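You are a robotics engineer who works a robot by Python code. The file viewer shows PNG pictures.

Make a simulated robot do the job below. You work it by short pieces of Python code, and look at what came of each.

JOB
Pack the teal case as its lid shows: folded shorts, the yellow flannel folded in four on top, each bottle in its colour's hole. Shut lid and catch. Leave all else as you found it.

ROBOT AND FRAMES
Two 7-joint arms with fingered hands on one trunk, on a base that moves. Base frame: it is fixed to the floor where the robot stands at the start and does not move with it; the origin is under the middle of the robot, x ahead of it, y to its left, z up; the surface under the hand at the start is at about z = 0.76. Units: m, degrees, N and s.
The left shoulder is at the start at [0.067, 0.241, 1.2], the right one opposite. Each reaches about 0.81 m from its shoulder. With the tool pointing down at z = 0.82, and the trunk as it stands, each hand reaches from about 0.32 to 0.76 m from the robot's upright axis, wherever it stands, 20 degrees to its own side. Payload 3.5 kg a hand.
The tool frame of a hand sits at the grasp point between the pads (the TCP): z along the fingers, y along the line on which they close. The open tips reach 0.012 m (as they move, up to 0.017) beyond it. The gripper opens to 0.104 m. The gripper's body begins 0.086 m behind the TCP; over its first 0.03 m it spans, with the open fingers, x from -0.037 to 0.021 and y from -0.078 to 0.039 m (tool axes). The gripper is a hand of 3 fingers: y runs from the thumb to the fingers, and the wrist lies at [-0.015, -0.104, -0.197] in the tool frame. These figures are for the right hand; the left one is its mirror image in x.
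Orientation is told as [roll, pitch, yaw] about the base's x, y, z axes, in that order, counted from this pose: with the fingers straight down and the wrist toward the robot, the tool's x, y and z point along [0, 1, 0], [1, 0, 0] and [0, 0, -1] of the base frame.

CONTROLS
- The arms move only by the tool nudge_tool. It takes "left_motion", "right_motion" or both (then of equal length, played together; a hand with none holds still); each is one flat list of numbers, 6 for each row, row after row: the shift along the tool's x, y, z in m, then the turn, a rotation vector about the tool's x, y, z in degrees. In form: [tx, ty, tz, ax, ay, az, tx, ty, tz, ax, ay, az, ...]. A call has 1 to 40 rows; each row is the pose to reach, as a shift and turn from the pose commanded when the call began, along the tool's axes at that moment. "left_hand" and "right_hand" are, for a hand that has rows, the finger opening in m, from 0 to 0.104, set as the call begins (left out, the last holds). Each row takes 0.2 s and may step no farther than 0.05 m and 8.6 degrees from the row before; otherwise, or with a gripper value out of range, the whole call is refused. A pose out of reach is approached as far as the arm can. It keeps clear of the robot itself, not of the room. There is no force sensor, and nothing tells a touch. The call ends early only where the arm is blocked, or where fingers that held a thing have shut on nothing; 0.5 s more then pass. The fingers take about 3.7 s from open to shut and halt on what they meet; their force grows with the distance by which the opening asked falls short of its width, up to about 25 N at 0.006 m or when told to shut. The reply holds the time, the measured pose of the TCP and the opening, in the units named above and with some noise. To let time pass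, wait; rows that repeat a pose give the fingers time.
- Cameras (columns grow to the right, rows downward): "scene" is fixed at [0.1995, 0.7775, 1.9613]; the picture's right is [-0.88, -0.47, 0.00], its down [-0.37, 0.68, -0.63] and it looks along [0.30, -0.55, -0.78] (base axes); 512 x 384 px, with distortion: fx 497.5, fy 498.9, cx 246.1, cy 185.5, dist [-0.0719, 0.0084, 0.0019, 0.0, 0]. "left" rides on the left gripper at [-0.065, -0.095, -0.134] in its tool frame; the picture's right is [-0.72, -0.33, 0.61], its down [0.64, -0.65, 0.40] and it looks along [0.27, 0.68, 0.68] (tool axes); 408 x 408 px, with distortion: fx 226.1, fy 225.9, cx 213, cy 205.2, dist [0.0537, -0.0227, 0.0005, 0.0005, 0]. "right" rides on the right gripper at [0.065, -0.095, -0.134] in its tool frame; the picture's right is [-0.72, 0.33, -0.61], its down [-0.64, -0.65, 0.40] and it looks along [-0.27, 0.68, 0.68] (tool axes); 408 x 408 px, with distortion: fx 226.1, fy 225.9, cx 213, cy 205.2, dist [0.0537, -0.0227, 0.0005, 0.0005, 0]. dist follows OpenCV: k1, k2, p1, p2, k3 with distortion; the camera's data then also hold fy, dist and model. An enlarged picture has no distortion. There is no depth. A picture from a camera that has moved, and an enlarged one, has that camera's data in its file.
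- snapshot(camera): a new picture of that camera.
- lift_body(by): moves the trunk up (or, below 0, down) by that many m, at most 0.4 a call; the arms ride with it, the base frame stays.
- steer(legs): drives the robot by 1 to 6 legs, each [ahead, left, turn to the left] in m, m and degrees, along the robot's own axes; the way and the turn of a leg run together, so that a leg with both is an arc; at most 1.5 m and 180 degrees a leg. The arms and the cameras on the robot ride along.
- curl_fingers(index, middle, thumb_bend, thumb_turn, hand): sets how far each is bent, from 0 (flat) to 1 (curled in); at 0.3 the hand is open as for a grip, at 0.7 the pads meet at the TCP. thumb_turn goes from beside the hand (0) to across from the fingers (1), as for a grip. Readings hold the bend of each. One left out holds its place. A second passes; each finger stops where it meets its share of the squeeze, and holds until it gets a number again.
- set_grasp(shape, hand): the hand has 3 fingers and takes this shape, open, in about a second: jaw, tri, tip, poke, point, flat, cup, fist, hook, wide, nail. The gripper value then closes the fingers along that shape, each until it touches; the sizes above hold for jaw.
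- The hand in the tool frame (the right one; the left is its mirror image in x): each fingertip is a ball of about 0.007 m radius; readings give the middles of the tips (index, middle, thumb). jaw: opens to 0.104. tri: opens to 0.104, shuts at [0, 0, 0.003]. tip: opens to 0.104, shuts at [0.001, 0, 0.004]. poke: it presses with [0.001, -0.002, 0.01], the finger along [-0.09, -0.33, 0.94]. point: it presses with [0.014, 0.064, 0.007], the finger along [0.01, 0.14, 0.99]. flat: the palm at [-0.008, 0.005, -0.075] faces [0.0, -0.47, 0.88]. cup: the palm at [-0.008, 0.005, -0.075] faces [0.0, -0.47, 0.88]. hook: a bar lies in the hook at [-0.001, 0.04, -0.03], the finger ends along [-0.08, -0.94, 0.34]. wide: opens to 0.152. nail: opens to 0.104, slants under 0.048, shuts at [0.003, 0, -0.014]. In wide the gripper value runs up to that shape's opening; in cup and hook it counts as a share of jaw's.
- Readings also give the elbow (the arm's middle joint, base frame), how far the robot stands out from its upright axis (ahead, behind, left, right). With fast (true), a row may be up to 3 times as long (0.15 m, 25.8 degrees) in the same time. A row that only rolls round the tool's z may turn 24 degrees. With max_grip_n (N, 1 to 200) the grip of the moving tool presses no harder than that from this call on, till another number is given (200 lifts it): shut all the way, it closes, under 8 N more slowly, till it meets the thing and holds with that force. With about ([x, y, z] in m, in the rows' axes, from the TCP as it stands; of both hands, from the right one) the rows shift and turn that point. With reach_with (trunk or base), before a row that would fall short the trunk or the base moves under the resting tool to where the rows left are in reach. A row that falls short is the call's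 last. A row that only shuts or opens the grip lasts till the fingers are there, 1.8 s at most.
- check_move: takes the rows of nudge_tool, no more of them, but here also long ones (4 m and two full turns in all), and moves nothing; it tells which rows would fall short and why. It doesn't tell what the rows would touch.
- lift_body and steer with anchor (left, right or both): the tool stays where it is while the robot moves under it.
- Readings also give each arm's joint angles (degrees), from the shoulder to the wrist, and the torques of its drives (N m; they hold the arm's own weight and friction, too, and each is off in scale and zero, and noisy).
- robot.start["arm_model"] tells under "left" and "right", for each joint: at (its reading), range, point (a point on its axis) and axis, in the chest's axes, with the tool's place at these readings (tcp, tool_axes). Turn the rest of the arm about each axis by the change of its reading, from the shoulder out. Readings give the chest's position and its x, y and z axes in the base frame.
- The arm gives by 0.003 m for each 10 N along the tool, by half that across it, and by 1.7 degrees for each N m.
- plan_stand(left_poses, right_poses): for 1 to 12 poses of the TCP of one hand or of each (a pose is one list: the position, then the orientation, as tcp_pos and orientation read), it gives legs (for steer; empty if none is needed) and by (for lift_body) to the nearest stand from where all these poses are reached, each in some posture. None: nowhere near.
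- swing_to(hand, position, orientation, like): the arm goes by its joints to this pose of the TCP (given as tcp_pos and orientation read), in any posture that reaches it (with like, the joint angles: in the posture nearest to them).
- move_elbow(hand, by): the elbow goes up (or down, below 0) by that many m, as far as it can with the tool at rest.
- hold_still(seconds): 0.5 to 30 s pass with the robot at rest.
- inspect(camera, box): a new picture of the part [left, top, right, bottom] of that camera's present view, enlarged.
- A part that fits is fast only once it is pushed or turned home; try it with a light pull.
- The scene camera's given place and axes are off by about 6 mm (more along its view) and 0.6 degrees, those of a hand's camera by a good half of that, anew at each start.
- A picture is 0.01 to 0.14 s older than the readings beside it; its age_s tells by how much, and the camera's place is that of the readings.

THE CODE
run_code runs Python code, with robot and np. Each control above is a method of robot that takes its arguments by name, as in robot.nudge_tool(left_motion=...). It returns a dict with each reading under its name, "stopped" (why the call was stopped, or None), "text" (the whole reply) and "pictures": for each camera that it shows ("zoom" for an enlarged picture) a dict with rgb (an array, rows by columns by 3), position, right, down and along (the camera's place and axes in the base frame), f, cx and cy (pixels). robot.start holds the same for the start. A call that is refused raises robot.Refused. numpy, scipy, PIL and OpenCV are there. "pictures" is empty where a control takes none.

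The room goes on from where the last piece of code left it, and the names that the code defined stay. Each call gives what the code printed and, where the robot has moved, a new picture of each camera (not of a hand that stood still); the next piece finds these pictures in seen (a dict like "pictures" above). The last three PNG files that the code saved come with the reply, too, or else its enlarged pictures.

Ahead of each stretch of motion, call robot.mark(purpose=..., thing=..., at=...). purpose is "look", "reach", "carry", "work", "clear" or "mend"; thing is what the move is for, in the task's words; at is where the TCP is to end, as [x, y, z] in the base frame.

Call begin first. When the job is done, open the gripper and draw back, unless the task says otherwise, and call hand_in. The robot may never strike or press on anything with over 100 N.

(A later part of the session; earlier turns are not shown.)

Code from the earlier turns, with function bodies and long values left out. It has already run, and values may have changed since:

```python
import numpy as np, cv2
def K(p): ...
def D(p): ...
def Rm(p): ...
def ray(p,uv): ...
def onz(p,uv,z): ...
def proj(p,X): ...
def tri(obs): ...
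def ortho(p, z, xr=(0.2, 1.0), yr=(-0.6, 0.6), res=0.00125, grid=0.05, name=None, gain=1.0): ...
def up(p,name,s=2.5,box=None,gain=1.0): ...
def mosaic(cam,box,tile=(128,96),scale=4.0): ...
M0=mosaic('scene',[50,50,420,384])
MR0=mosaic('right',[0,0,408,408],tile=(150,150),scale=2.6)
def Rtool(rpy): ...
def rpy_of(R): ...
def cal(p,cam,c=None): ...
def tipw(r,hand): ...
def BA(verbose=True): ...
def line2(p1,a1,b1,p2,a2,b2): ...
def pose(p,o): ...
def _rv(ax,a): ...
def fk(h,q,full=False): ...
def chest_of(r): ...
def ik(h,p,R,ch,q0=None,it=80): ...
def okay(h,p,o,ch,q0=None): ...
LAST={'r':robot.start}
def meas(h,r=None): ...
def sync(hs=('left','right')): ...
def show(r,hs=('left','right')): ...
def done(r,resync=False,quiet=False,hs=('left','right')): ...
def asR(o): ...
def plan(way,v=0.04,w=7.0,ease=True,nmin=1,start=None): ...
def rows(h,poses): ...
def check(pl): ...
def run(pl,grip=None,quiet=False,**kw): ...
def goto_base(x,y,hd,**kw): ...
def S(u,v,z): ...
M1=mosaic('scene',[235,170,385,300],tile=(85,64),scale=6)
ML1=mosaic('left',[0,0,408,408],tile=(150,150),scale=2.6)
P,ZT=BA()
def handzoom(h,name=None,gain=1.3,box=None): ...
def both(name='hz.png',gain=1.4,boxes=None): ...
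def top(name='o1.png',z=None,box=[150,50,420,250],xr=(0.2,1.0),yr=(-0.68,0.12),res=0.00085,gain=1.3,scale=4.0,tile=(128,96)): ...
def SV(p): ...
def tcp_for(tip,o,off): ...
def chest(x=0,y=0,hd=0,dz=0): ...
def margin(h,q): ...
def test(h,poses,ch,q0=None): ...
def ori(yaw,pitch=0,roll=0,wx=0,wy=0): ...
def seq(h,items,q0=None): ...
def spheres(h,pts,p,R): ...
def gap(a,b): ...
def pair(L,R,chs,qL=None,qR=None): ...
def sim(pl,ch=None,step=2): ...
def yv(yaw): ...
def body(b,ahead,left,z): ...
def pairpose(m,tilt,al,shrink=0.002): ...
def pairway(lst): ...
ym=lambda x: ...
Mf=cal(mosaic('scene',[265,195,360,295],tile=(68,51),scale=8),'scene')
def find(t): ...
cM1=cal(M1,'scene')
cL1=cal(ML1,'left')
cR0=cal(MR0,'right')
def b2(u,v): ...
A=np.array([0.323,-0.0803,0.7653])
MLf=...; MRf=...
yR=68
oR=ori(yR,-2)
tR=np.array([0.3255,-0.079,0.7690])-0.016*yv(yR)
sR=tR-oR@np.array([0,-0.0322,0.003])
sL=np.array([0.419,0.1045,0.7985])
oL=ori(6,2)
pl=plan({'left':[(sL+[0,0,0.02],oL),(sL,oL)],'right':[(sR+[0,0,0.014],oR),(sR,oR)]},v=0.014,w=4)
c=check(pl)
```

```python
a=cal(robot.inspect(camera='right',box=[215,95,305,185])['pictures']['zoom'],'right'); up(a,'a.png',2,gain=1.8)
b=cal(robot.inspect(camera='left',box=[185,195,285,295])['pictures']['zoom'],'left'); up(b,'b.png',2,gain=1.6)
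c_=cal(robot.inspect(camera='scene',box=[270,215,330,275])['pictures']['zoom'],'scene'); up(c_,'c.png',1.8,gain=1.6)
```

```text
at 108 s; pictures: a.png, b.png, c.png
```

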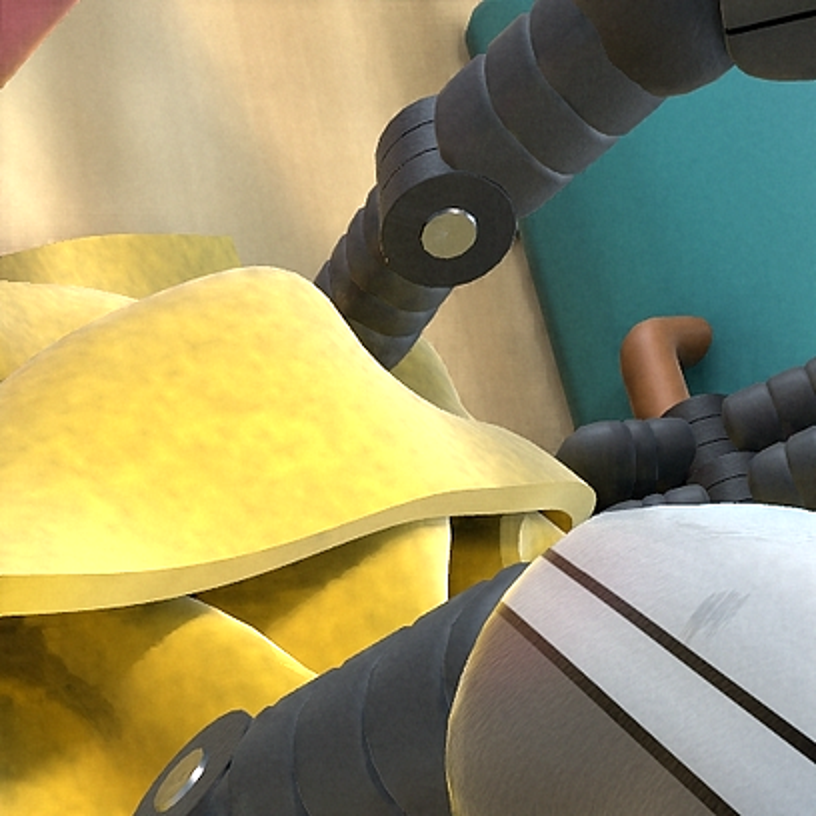

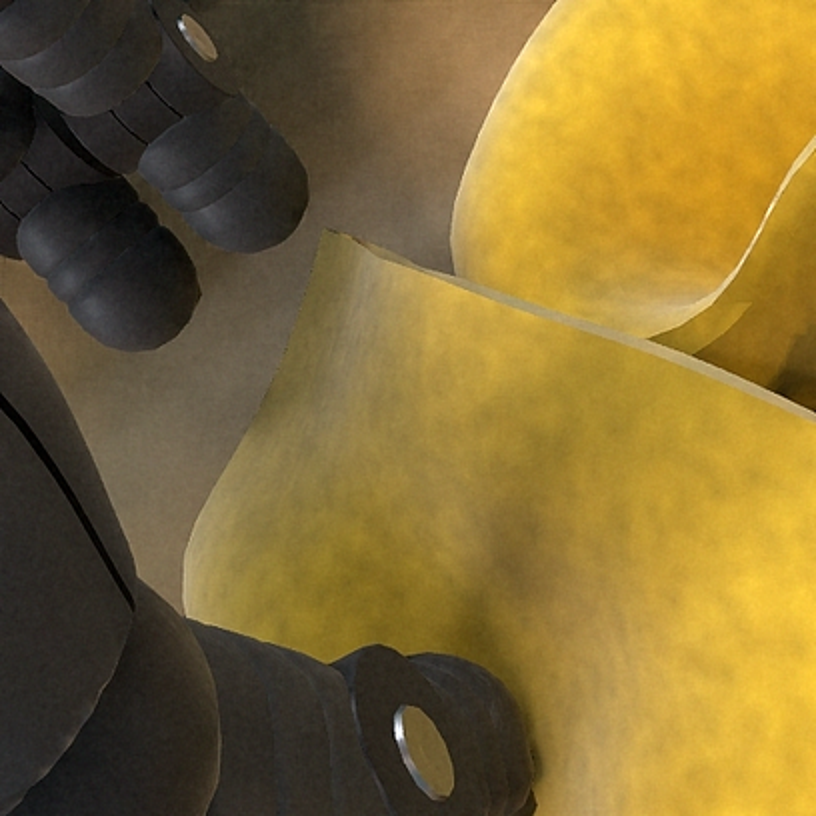

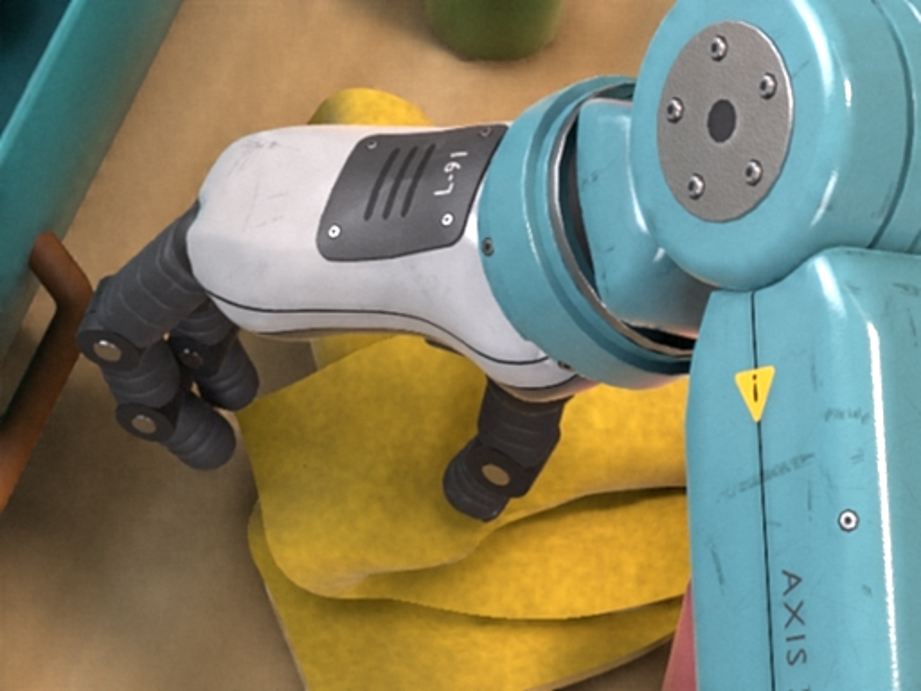

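```python
print('D',tri([(b,(325/2,229/2)),(c_,(236/1.8,412/1.8))]))
print('bulge',tri([(b,(186/2,570/2)),(c_,(285/1.8,580/1.8))]))
print('edge DC',line2(b,(320/2,250/2),(260/2,420/2),c_,(240/1.8,425/1.8),(260/1.8,510/1.8)))
print('edge DA',line2(b,(380/2,255/2),(600/2,335/2),c_,(250/1.8,400/1.8),(380/1.8,342/1.8)))
```

```text
D (array([0.4491, 0.1002, 0.7814]), array([0., 0.]))
bulge (array([0.4224, 0.1325, 0.7773]), array([0.0024, 0.0024]))
edge DC [array([0.4474, 0.1019, 0.781 ]), array([0.4352, 0.1172, 0.7782])]
edge DA [array([0.4257, 0.0854, 0.8055]), array([0.3918, 0.0618, 0.8336])]
at 108 s; pictures: none, as the robot has not moved
```

```python
p0,Rr=meas('left')
def ontool(p,uv,xt):
    o,d=ray(p,uv); n=Rr[:,0]; t=((p0+xt*n-o)@n)/(d@n); return Rr.T@(o+t*d-p0)
for n,uv,xt in (('tip',(207,440),0.011),('dip',(143,422),0.019),('pip',(105,352),0.02),('pip outer',(77,345),0.012),('mcp',(190,230),0.015),('th ip',(494,473),0.011),('th tip',(470,490),0.0)):
    q=ontool(c_,(uv[0]/1.8,uv[1]/1.8),xt); print(n,q,p0+Rr@q)
```

```text
tip [0.011  0.0314 0.0023] [0.4489 0.1182 0.7953]
dip [ 0.019   0.0446 -0.0102] [0.4616 0.1276 0.8073]
pip [ 0.02    0.0537 -0.0368] [0.4716 0.1298 0.8335]
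pip outer [ 0.012   0.0636 -0.0224] [0.4817 0.1227 0.8188]
mcp [ 0.015   0.0356 -0.0901] [0.456  0.1233 0.8875]
th ip [ 0.011  -0.0378 -0.0239] [0.381  0.1113 0.8241]
th tip [-0.     -0.0301  0.0053] [0.3888 0.101  0.7946]
at 108 s; pictures: none, as the robot has not moved
```

```python
ts=[0.05,0.2,0.4,0.58,0.75,0.9,1,1,1,1,1]
oR2=ori(yR,-3.5)
pl={'left':[(sL+np.array([0.007,0,-0.001])*t,oL) for t in ts],'right':[(np.array([*(sR+0.02*t*yv(yR))[:2],0.7738]),oR2) for t in ts]}
r=run(pl,grip={'left':0,'right':0}); print(tipw(r,'left'),tipw(r,'right'))
both(gain=1.5,boxes=[[150,160,330,340],[110,150,290,330]])
c_=cal(robot.inspect(camera='scene',box=[270,205,350,275])['pictures']['zoom'],'scene'); up(c_,'c.png',1.8,gain=1.6)
```

```text
t 110.6 stopped None base [-0.1319, -0.0122, 3.2] chest [-0.0516, -0.0057, 1.1028]
  left [0.4256, 0.1049, 0.7979] [-0.2, 2.1, 5.9] gap 0.0 bend [0.7, 0.71, 0.7, 1.0] 
     tips [[-0.0055, 0.0032, 0.0039], [0.011, 0.0021, 0.0057], [-0.0002, -0.0111, 0.0043]] 
     q [60.5, 20.3, -55.6, 103.3, 21.0, -94.7, 58.9] tq [15.35, 0.39, 2.4, 3.84, -0.37, 0.1, -0.09] elb [0.176, 0.33, 0.914]
  right [0.3386, -0.0445, 0.7757] [-0.2, -3.6, 68.0] gap 0.0 bend [0.69, 0.71, 0.7, 1.0] 
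     tips [[0.006, 0.0051, 0.0054], [-0.0109, 0.0039, 0.0041], [0.0002, -0.0101, 0.004]] 
     q [111.0, 35.2, -127.1, 114.2, 54.6, -20.3, 36.9] tq [12.96, 0.17, 4.93, -0.38, -0.07, -0.08, 0.07] elb [0.249, -0.386, 1.117]
   err left [-0.4  0.4  0.4]
   err right [-0.4  1.1  1.9]
[[0.4292 0.0997 0.7939]
 [0.4263 0.116  0.7921]
 [0.4144 0.1035 0.794 ]] [[ 0.3351 -0.0372  0.7706]
 [ 0.3503 -0.0447  0.7719]
 [ 0.3347 -0.0535  0.7711]]
at 111 s; pictures: scene, right, left, hz.png, c.png
```

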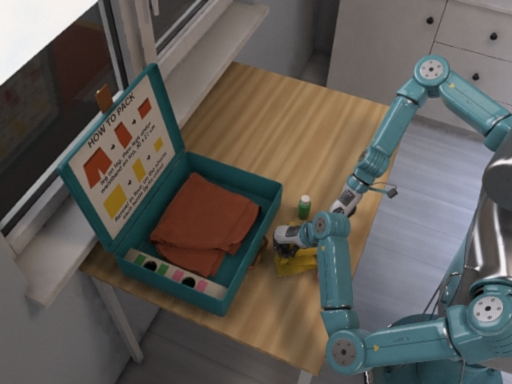

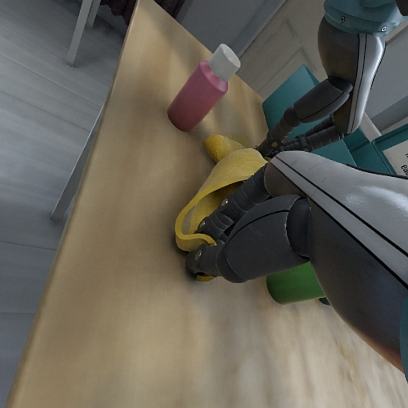

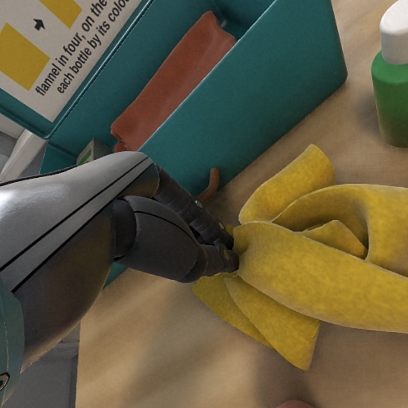

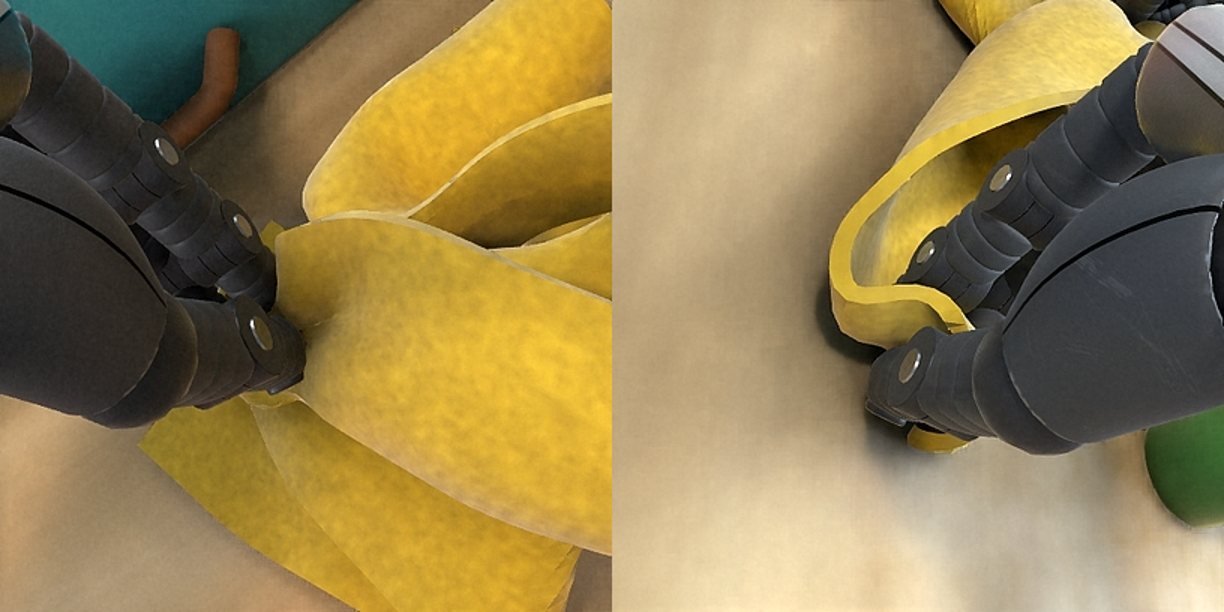

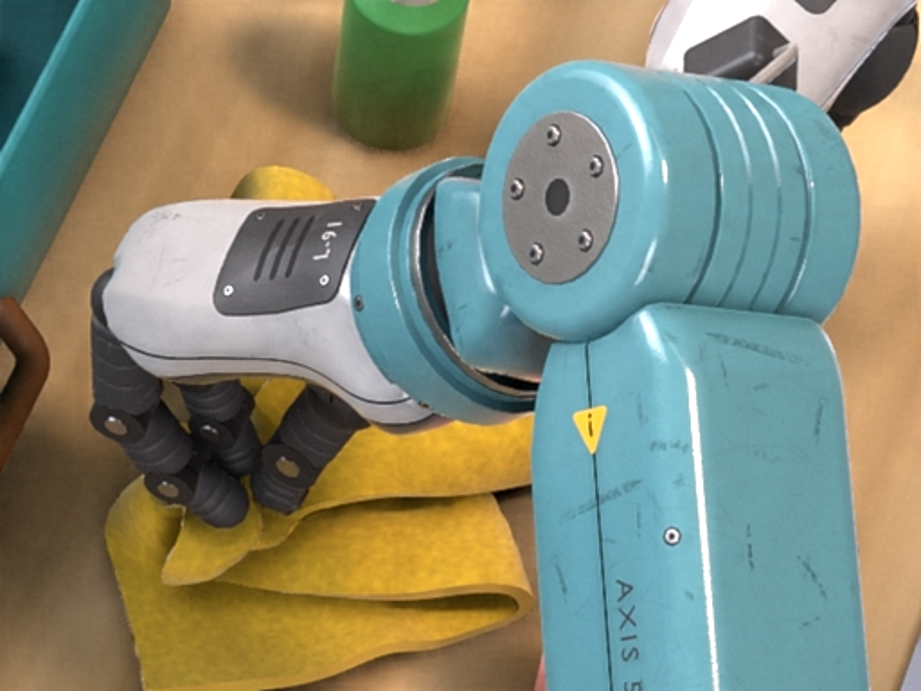

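```python
robot.mark(purpose='work',thing='yellow flannel',at=[0.42,0.105,0.87])
pl=plan({'left':[((0.423,0.106,0.868),ori(4,0))],'right':[((0.350,-0.047,0.845),ori(60,-3))]},v=0.013)
r=run(pl)
both(gain=1.5,boxes=[[150,160,380,390],[80,130,300,350]])
c_=cal(robot.inspect(camera='scene',box=[260,185,360,290])['pictures']['zoom'],'scene'); up(c_,'c.png',1.8,gain=1.6)
```

```text
t 113.1 stopped None base [-0.1319, -0.0122, 3.2] chest [-0.0513, -0.0058, 1.1034]
  left [0.4228, 0.106, 0.8674] [0.2, 0.0, 4.1] gap 0.0 bend [0.7, 0.71, 0.7, 1.0] 
     tips [[-0.0055, 0.0032, 0.0039], [0.0097, 0.0008, 0.005], [-0.001, -0.0108, 0.0046]] 
     q [66.0, 19.9, -51.9, 109.0, 25.0, -102.9, 56.6] tq [17.33, 0.23, 2.71, 3.23, -0.45, 0.22, -0.04] elb [0.194, 0.33, 0.938]
  right [0.35, -0.0467, 0.8448] [0.1, -3.1, 60.0] gap 0.0 bend [0.7, 0.71, 0.7, 1.0] 
     tips [[0.0063, 0.0046, 0.0043], [-0.0088, 0.0043, 0.0042], [0.0016, -0.0086, 0.0043]] 
     q [121.1, 37.0, -124.6, 119.4, 62.5, -27.5, 42.5] tq [16.09, -0.32, 7.71, -0.96, -0.26, 0.5, 0.07] elb [0.237, -0.394, 1.163]
   err left [-0.2  0.  -0.6]
   err right [ 0.   0.3 -0.2]
at 113 s; pictures: scene, right, left, hz.png, c.png
```

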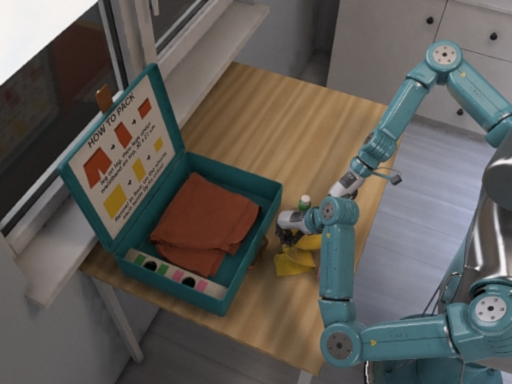

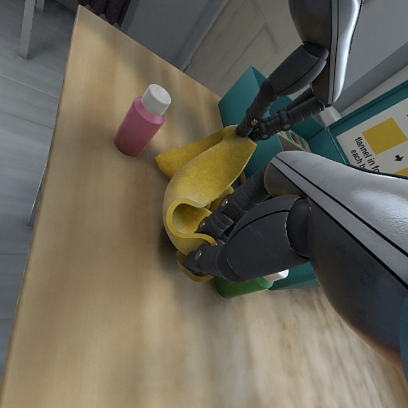

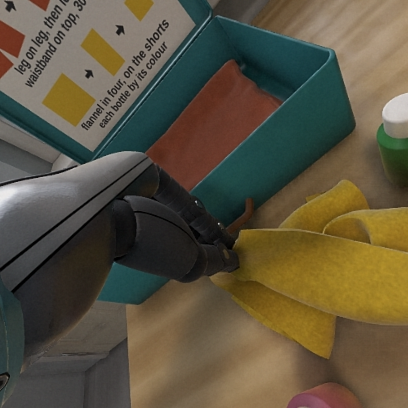

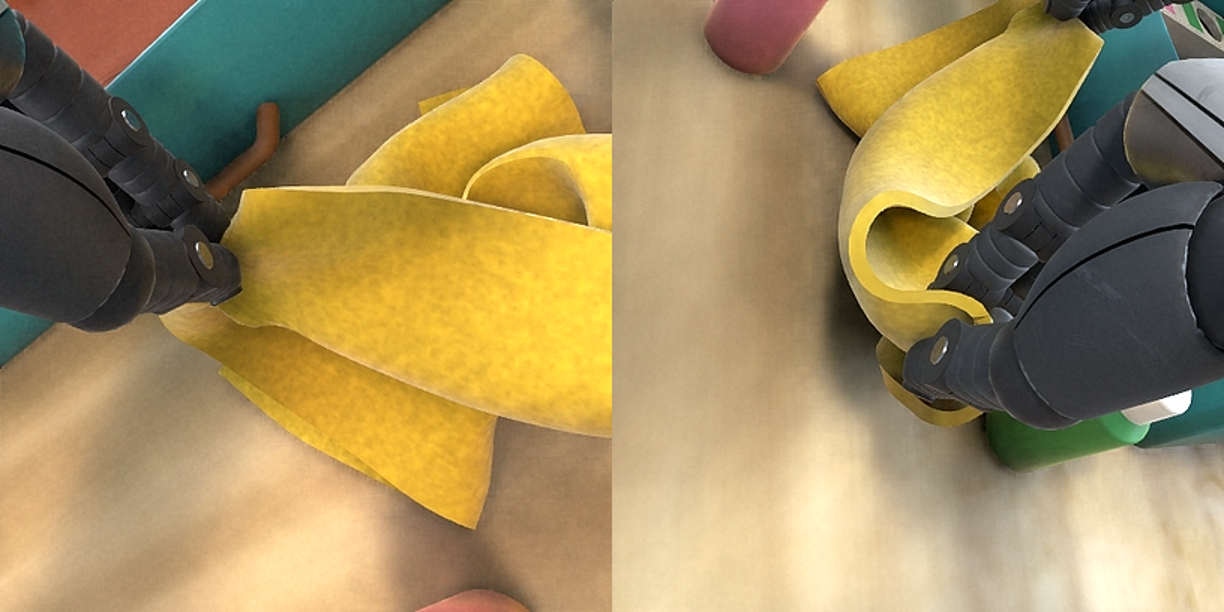

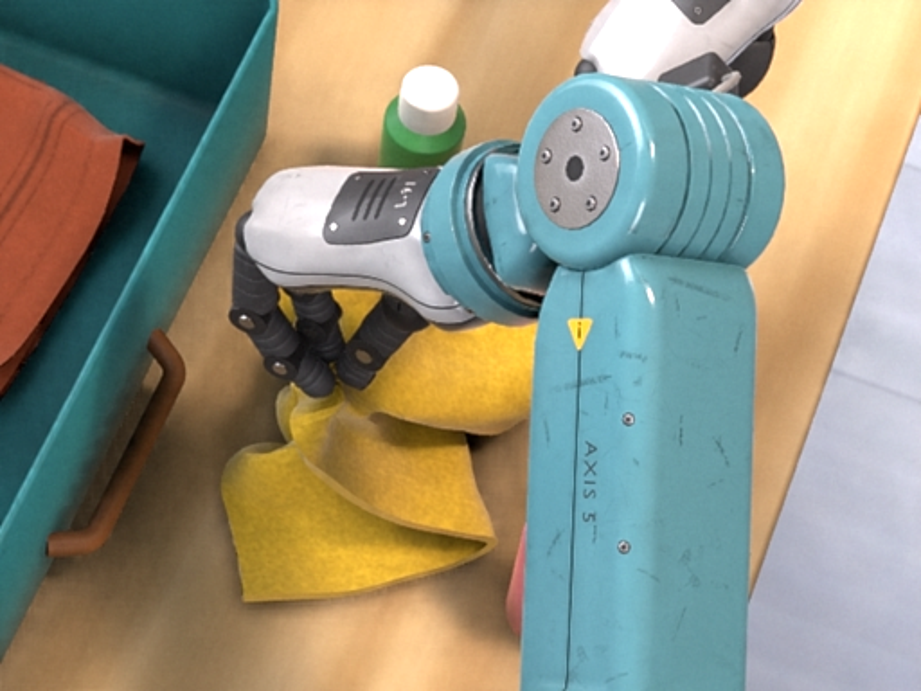

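```python
robot.mark(purpose='work',thing='yellow flannel',at=[0.41,0.115,1.12])
pl=plan({'left':[((0.42,0.11,0.94),ori(3,-10)),((0.412,0.118,1.0),ori(0,-22))],'right':[((0.36,-0.053,0.93),ori(52,-10)),((0.378,-0.064,1.0),ori(42,-20))]},v=0.018,w=4)
sim(pl); c=check(pl)
if 'short' not in c['text']:
    r=run(pl,quiet=True)
    r=done(robot.lift_body(by=0.12),resync=True)
    both(gain=1.5,boxes=[[130,130,408,408],[20,100,300,380]])
    up(mosaic('scene',[230,100,420,300],tile=(100,75),scale=5),'a.png',1,gain=1.5)
```

```text
min gap 0.059 at 0 elbow z min {'left': np.float64(0.94), 'right': np.float64(1.166)}
11 rows: every row is in reach
left fingertips at the last pose, as now bent (base frame): [[0.417, 0.112, 0.997], [0.415, 0.128, 0.995], [0.405, 0.117, 0.992]]
right fingertips at the last pose, as now bent (base frame): [[0.378, -0.056, 0.997], [0.388, -0.066, 0.997], [0.373, -0.068, 0.993]]
   err left [-0.6  0.  -0.3]
   err right [-0.1 -0.3 -0.5]
t 117.8 stopped None base [-0.1318, -0.0122, 3.2] chest [-0.0906, -0.008, 1.223]
  left [0.4124, 0.1177, 1.1187] [-0.2, -22.3, 0.0] gap 0.0 bend [0.7, 0.71, 0.7, 1.0] 
     tips [[-0.0054, 0.0046, 0.0041], [0.0097, 0.0008, 0.005], [-0.0004, -0.01, 0.0042]] 
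     q [57.9, 13.8, -35.9, 119.6, 8.8, -103.2, 38.4] tq [17.53, 0.02, 2.06, 3.44, -0.41, 0.36, -0.02] elb [0.159, 0.302, 1.054]
  right [0.3784, -0.0639, 1.119] [0.0, -19.9, 42.0] gap 0.0 bend [0.7, 0.71, 0.7, 1.0] 
     tips [[0.0063, 0.0046, 0.0043], [-0.0088, 0.0043, 0.0042], [0.0003, -0.0089, 0.0032]] 
     q [87.8, 47.9, -69.7, 121.8, 58.5, -58.0, 40.0] tq [16.22, 0.99, 8.86, -0.12, -0.53, 0.49, 0.12] elb [0.174, -0.44, 1.197]
at 118 s; pictures: scene, right, left, hz.png, a.png
```

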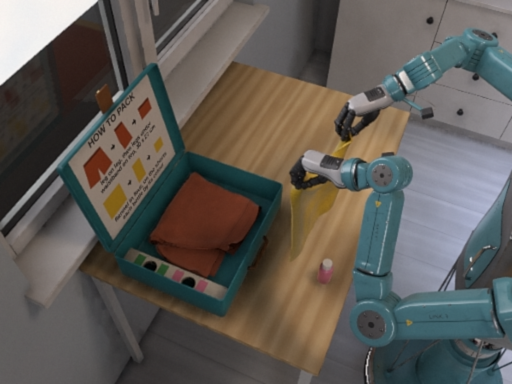

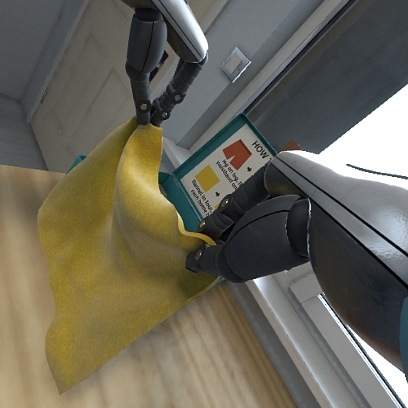

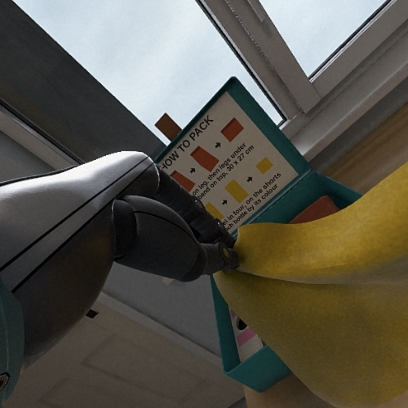

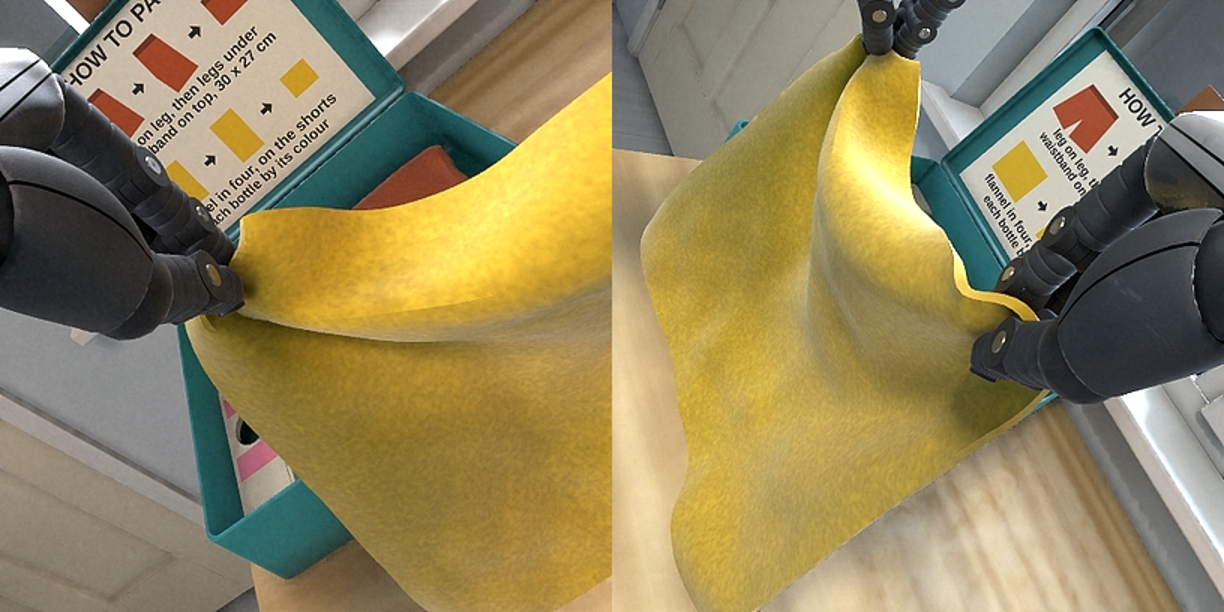

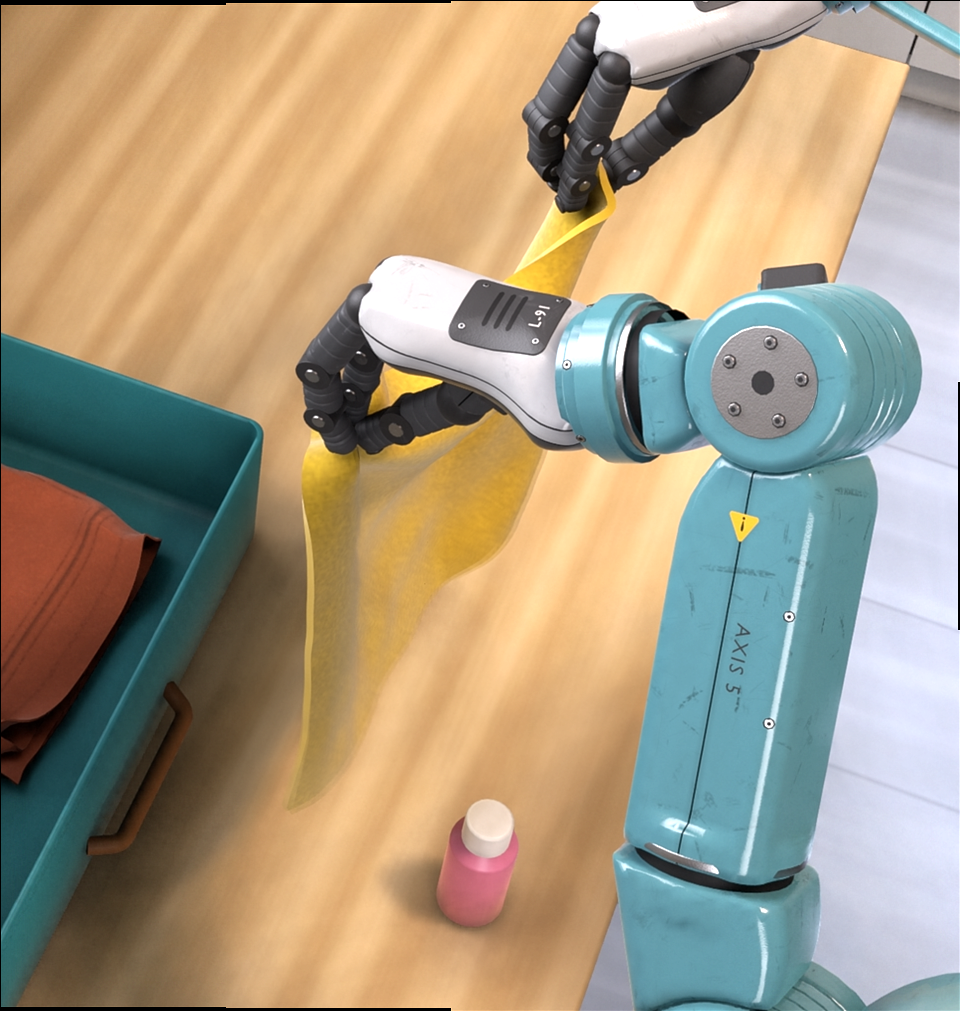

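```python
MRf=cal(mosaic('right',[0,90,260,408],tile=(110,110),scale=3.2),'right'); up(MRf,'mr.png',1,gain=1.5)
MLf=cal(mosaic('left',[180,150,408,408],tile=(110,110),scale=3.2),'left'); up(MLf,'ml.png',1,gain=1.9)
Mf=cal(mosaic('scene',[270,120,370,280],tile=(85,64),scale=6),'scene'); up(Mf,'a.png',1,gain=1.5)
```

```text
at 120 s; pictures: mr.png, ml.png, a.png
```

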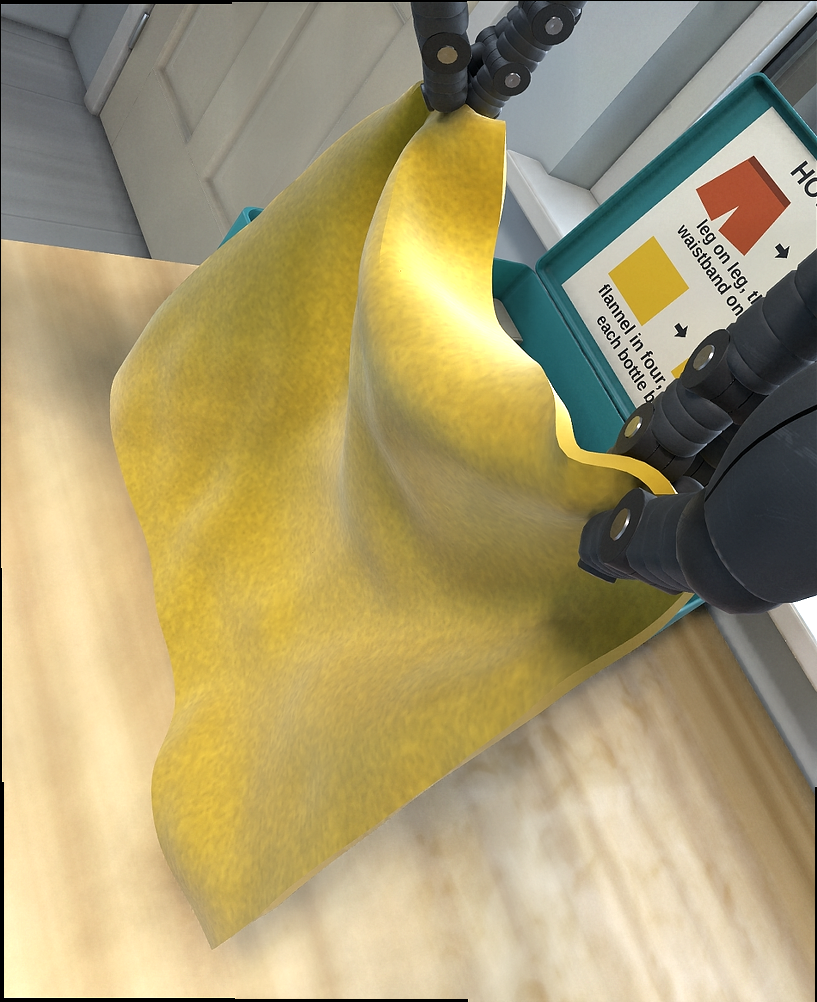

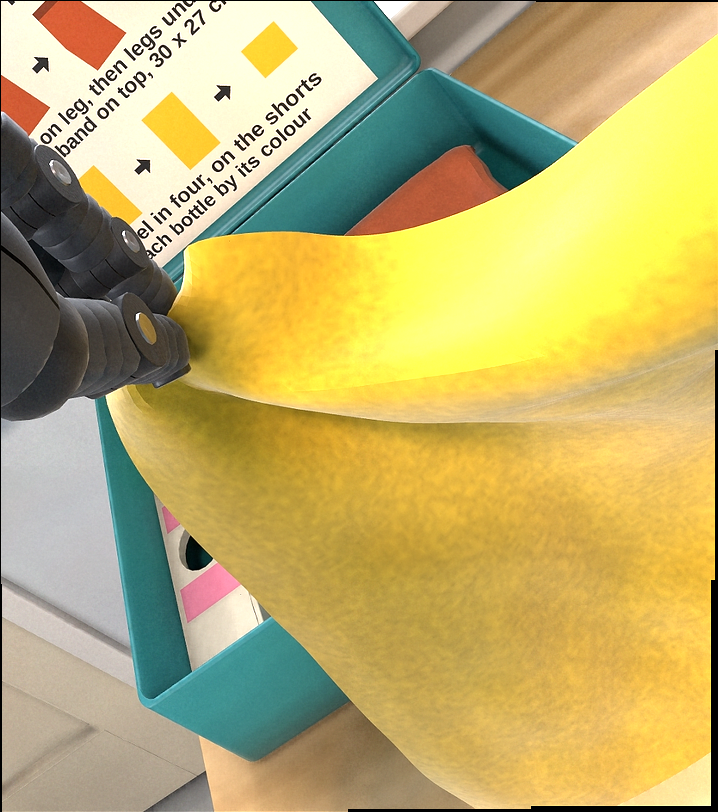

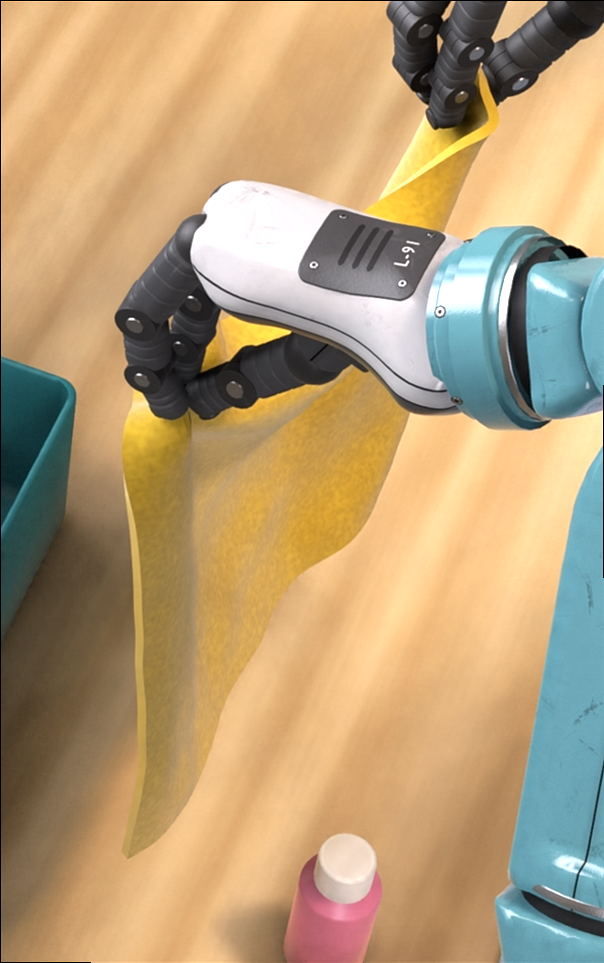

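```python
print('D',tri([(MRf,(505,122)),(MLf,(186,248))]))
for z in (0.83,0.85,0.87,0.89): print(z,'C',onz(Mf,(126,857),z),'B',onz(MRf,(213,947),z))
print('bottom bump',tri([(Mf,(358,535)),(MRf,(152,800))]),'dent',tri([(Mf,(297,576)),(MRf,(174,700))]),'C bulge',tri([(Mf,(185,810)),(MRf,(112,400))]))
print('top edge',line2(MLf,(300,232),(560,160),MRf,(497,230),(495,310)))
print(tipw(LAST['r'],'left'),tipw(LAST['r'],'right'))
```

```text
D (array([0.4201, 0.0977, 1.1197]), array([0.0005, 0.0005]))
0.83 C [0.3999 0.1474 0.83  ] B [ 0.3958 -0.0933  0.83  ]
0.85 C [0.3963 0.1585 0.85  ] B [ 0.3875 -0.094   0.85  ]
0.87 C [0.3928 0.1696 0.87  ] B [ 0.3792 -0.0947  0.87  ]
0.89 C [0.3892 0.1807 0.89  ] B [ 0.3709 -0.0954  0.89  ]
bottom bump (array([ 0.3722, -0.037 ,  0.8613]), array([0.0008, 0.0008])) dent (array([ 0.387 , -0.0018,  0.8622]), array([0., 0.])) C bulge (array([0.3799, 0.1425, 0.8794]), array([0.0011, 0.0011]))
top edge [array([0.4186, 0.075 , 1.1033]), array([0.4011, 0.0234, 1.0902])]
[[0.4182 0.1123 1.1167]
 [0.4151 0.1274 1.1143]
 [0.4047 0.1173 1.111 ]] [[ 0.3785 -0.0553  1.1165]
 [ 0.3884 -0.0668  1.1165]
 [ 0.3728 -0.0685  1.113 ]]
at 120 s; pictures: none, as the robot has not moved
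```

```python
robot.mark(purpose='carry',thing='yellow flannel',at=[0.60,-0.26,1.06])
pl=plan({'left':[((0.395,0.127,1.14),ori(5,-22))],'right':[((0.403,-0.084,1.14),ori(32,-20))]},v=0.012,w=3)
c=check(pl)
if 'short' not in c['text']:
    r=run(pl)
    r=goto_base(0.0,-0.385,3.2)
    both(gain=1.5,boxes=[[130,130,408,408],[0,90,318,408]])
    Mf=cal(mosaic('scene',[230,10,420,260],tile=(100,75),scale=4.2),'scene'); up(Mf,'a.png',1,gain=1.5)
```

```text
5 rows: every row is in reach
left fingertips at the last pose, as now bent (base frame): [[0.401, 0.122, 1.139], [0.397, 0.138, 1.137], [0.388, 0.126, 1.134]]
right fingertips at the last pose, as now bent (base frame): [[0.404, -0.076, 1.138], [0.412, -0.088, 1.138], [0.397, -0.088, 1.134]]
t 121.1 stopped None base [-0.1319, -0.0122, 3.2] chest [-0.0906, -0.0078, 1.2223]
  left [0.395, 0.1277, 1.1405] [0.5, -21.6, 4.8] gap 0.0 bend [0.7, 0.71, 0.7, 1.0] 
     tips [[-0.0054, 0.0046, 0.0041], [0.0097, 0.0008, 0.005], [-0.0004, -0.01, 0.0042]] 
     q [62.1, 12.9, -36.6, 121.8, 7.6, -112.5, 41.1] tq [17.44, -1.31, 2.1, 2.28, -0.44, 0.29, -0.01] elb [0.171, 0.298, 1.071]
  right [0.4023, -0.0837, 1.1404] [0.2, -20.1, 31.8] gap 0.0 bend [0.7, 0.71, 0.7, 1.0] 
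     tips [[0.0063, 0.0046, 0.0043], [-0.0088, 0.0043, 0.0042], [0.0003, -0.0089, 0.0032]] 
     q [90.5, 46.7, -68.5, 119.9, 54.8, -65.3, 47.5] tq [16.44, 0.84, 8.83, -0.48, -0.84, 0.32, 0.14] elb [0.179, -0.436, 1.207]
   err left [0.  0.7 0.5]
   err right [-0.7  0.3  0.4]
t 123.8 stopped None base [0.0006, -0.3794, 3.1] chest [0.0407, -0.381, 1.2224]
  left [0.5267, -0.2472, 1.1408] [0.4, -21.6, 4.6] gap 0.0 bend [0.7, 0.71, 0.7, 1.0] 
     tips [[-0.0054, 0.0046, 0.0041], [0.0097, 0.0008, 0.005], [-0.0004, -0.01, 0.0042]] 
     q [62.1, 12.9, -36.6, 121.8, 7.6, -112.5, 41.1] tq [16.72, -0.44, 2.19, 2.29, -0.52, 0.29, -0.06] elb [0.304, -0.076, 1.071]
  right [0.5335, -0.4583, 1.1407] [0.2, -20.1, 31.6] gap 0.0 bend [0.7, 0.71, 0.7, 1.0] 
     tips [[0.0063, 0.0046, 0.0043], [-0.0088, 0.0043, 0.0042], [0.0003, -0.0089, 0.0032]] 
     q [90.6, 46.7, -68.5, 119.9, 54.9, -65.4, 47.5] tq [16.44, 1.17, 8.91, -0.66, -0.73, 0.47, 0.1] elb [0.309, -0.809, 1.207]
at 124 s; pictures: scene, right, left, hz.png, a.png
```

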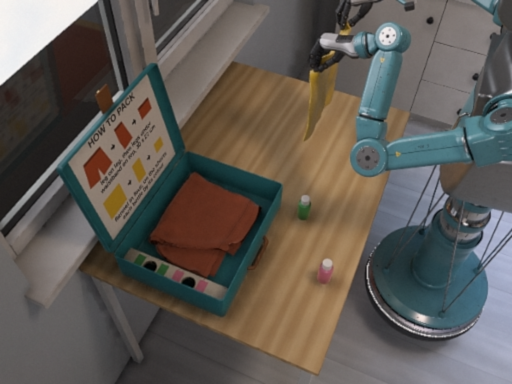

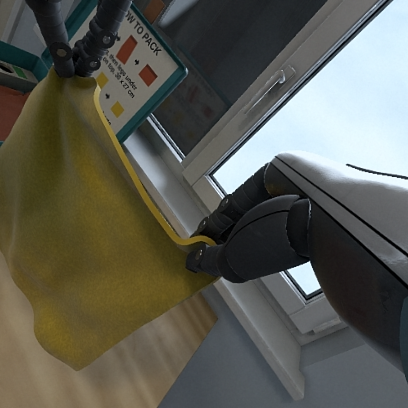

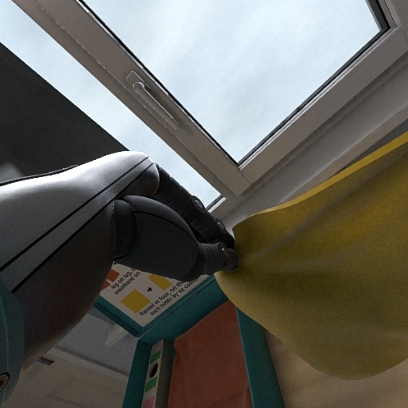

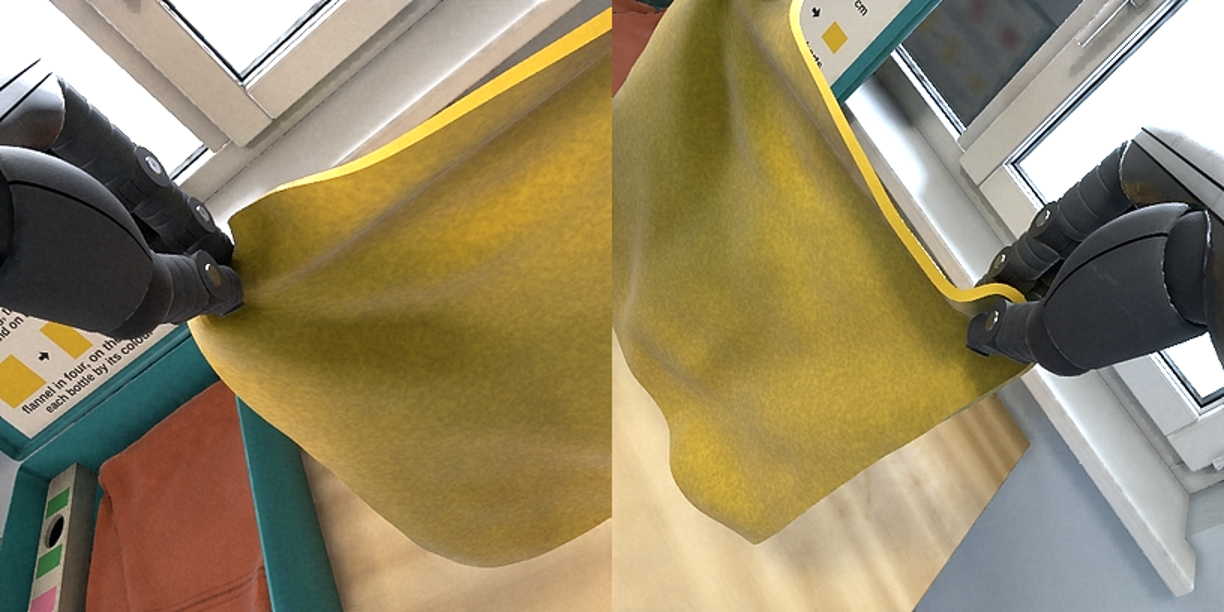

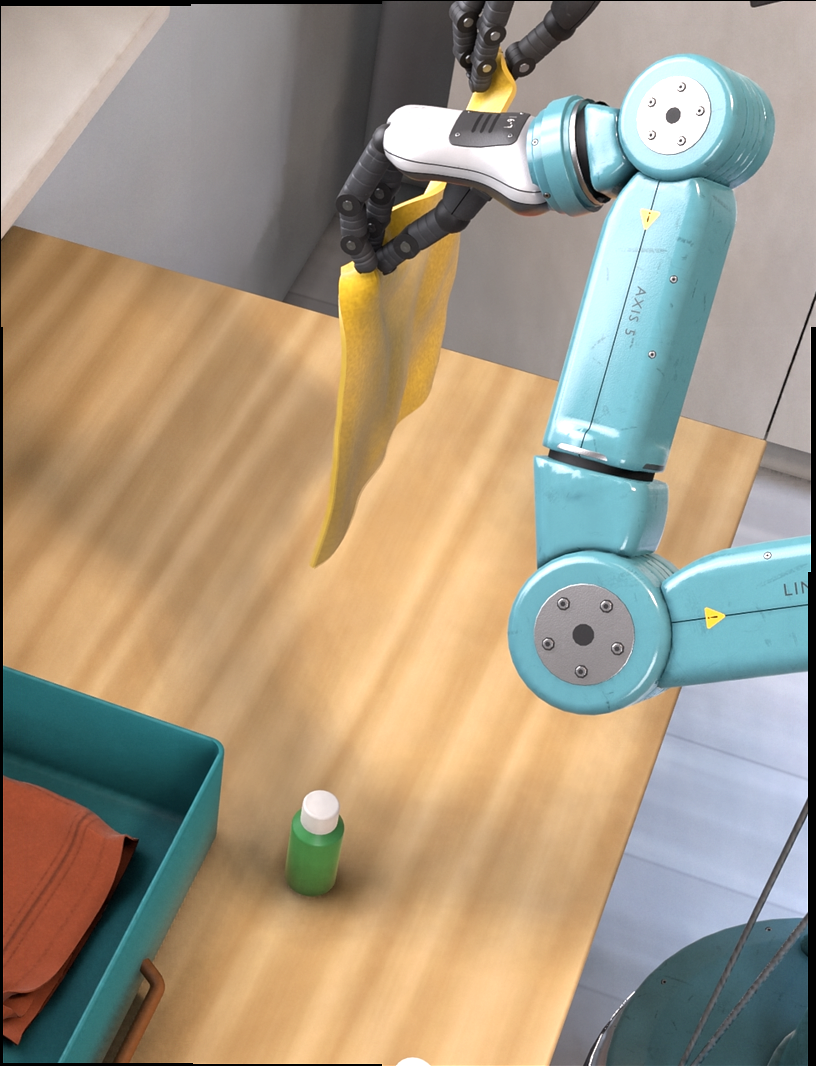

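```python
def fl(x,z,pl_,pr_,yl=5,yr=32,w=0.2115,yc=-0.35,th=3.2,dx=0.0):
    u=yv(th); v=np.array([-u[1],u[0],0]); m=np.array([x,yc+(x-0.53)*np.tan(np.radians(th)),z])
    return (m+v*w/2+u*dx/2,ori(yl,pl_)),(m-v*w/2-u*dx/2,ori(yr,pr_))
def flway(L): 
    z_=[fl(*a) for a in L]; return {'left':[a for a,b in z_],'right':[b for a,b in z_]}
robot.mark(purpose='work',thing='yellow flannel',at=[0.465,-0.25,0.897])
p1=plan(flway([(0.63,1.09,-22,-20),(0.68,1.03,-20,-18)]),v=0.03)
p2=plan(flway([(0.625,0.985,-15,-14),(0.54,0.93,-8,-8),(0.47,0.897,-3,-3)]),v=0.024,start={h:p1[h][-1] for h in p1})
pl={h:p1[h]+p2[h] for h in p1}
sim(pl); c=check(pl)
if 'short' not in c['text']:
    r=run(pl)
    M=top(z=0.763,xr=(0.3,0.8),yr=(-0.6,-0.1),res=0.0006,box=[230,60,400,200],tile=(85,64),scale=5)
```

```text
min gap 0.099 at 19 elbow z min {'left': np.float64(0.968), 'right': np.float64(1.106)}
20 rows: every row is in reach
left fingertips at the last pose, as now bent (base frame): [[0.469, -0.253, 0.893], [0.464, -0.237, 0.892], [0.455, -0.249, 0.893]]
right fingertips at the last pose, as now bent (base frame): [[0.476, -0.452, 0.893], [0.484, -0.463, 0.893], [0.468, -0.463, 0.893]]
t 128.9 stopped None base [0.0007, -0.3798, 3.1] chest [0.0407, -0.3809, 1.2225]
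  left [0.4644, -0.2477, 0.8973] [0.0, -3.2, 5.0] gap 0.0 bend [0.69, 0.72, 0.7, 1.0] 
     tips [[-0.006, 0.0044, 0.0049], [0.0109, -0.0008, 0.0019], [-0.0002, -0.0026, 0.0031]] 
     q [33.3, 21.1, -44.5, 119.2, 4.1, -95.8, 50.0] tq [12.75, 0.46, 2.13, 5.18, -0.3, 0.23, -0.09] elb [0.191, -0.042, 0.972]
  right [0.4758, -0.4592, 0.8972] [0.0, -2.8, 32.0] gap 0.0 bend [0.7, 0.71, 0.7, 1.0] 
     tips [[0.0063, 0.0046, 0.0043], [-0.0088, 0.0043, 0.0042], [0.0003, -0.0089, 0.0032]] 
     q [66.2, 43.2, -80.4, 117.2, 35.5, -61.8, 50.9] tq [14.96, 1.98, 8.25, 1.36, -0.54, 0.42, 0.07] elb [0.291, -0.795, 1.103]
   err left [0.3 0.1 0.3]
   err right [-0.1 -0.3  0.2]
at 129 s; pictures: scene, right, left, o1.png
```

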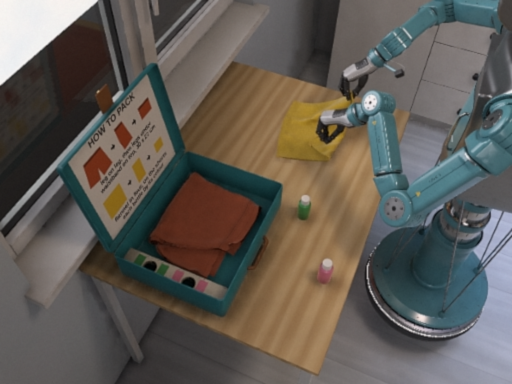

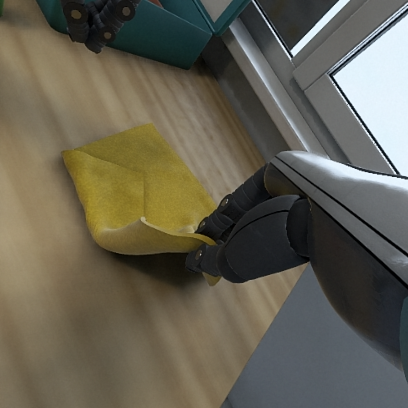

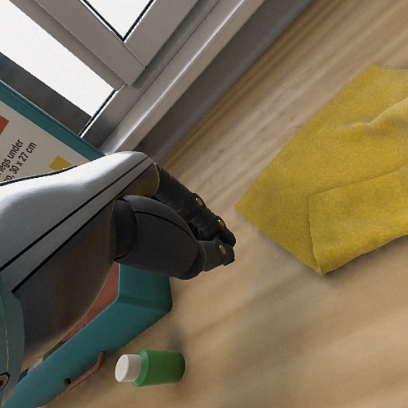

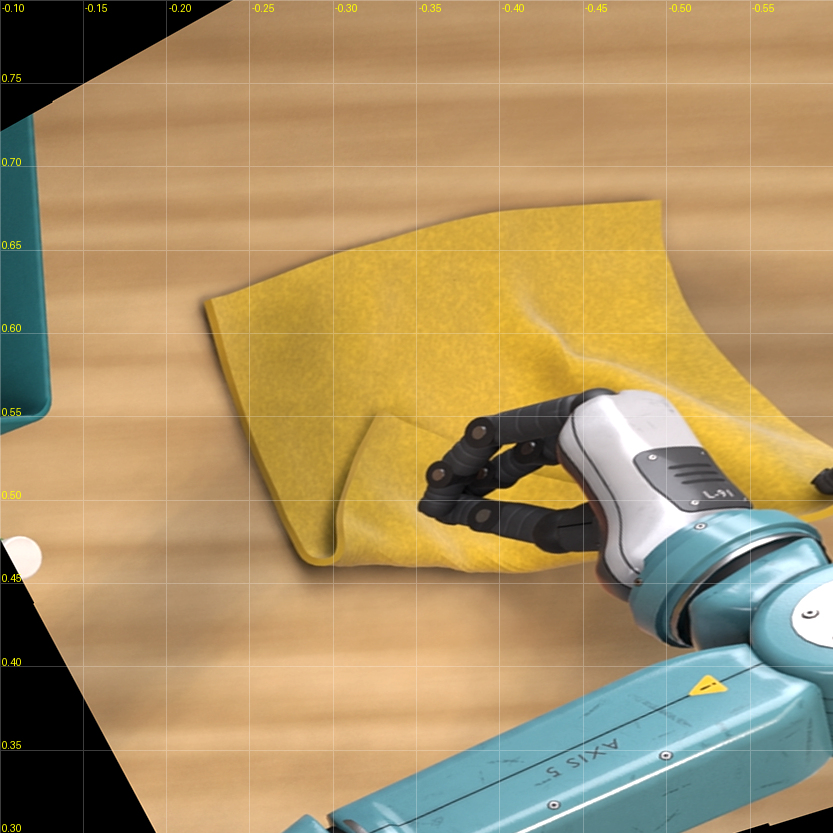

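```python
MRf=cal(mosaic('right',[50,110,240,300],tile=(80,80),scale=4.5),'right'); up(MRf,'mr.png',1,gain=1.6)
MLf=cal(mosaic('left',[220,50,408,290],tile=(80,80),scale=4),'left'); up(MLf,'ml.png',1,gain=1.7)
Mf=cal(mosaic('scene',[265,80,370,170],tile=(68,51),scale=7),'scene'); up(Mf,'a.png',1,gain=1.5)
```

```text
at 129 s; pictures: mr.png, ml.png, a.png
```

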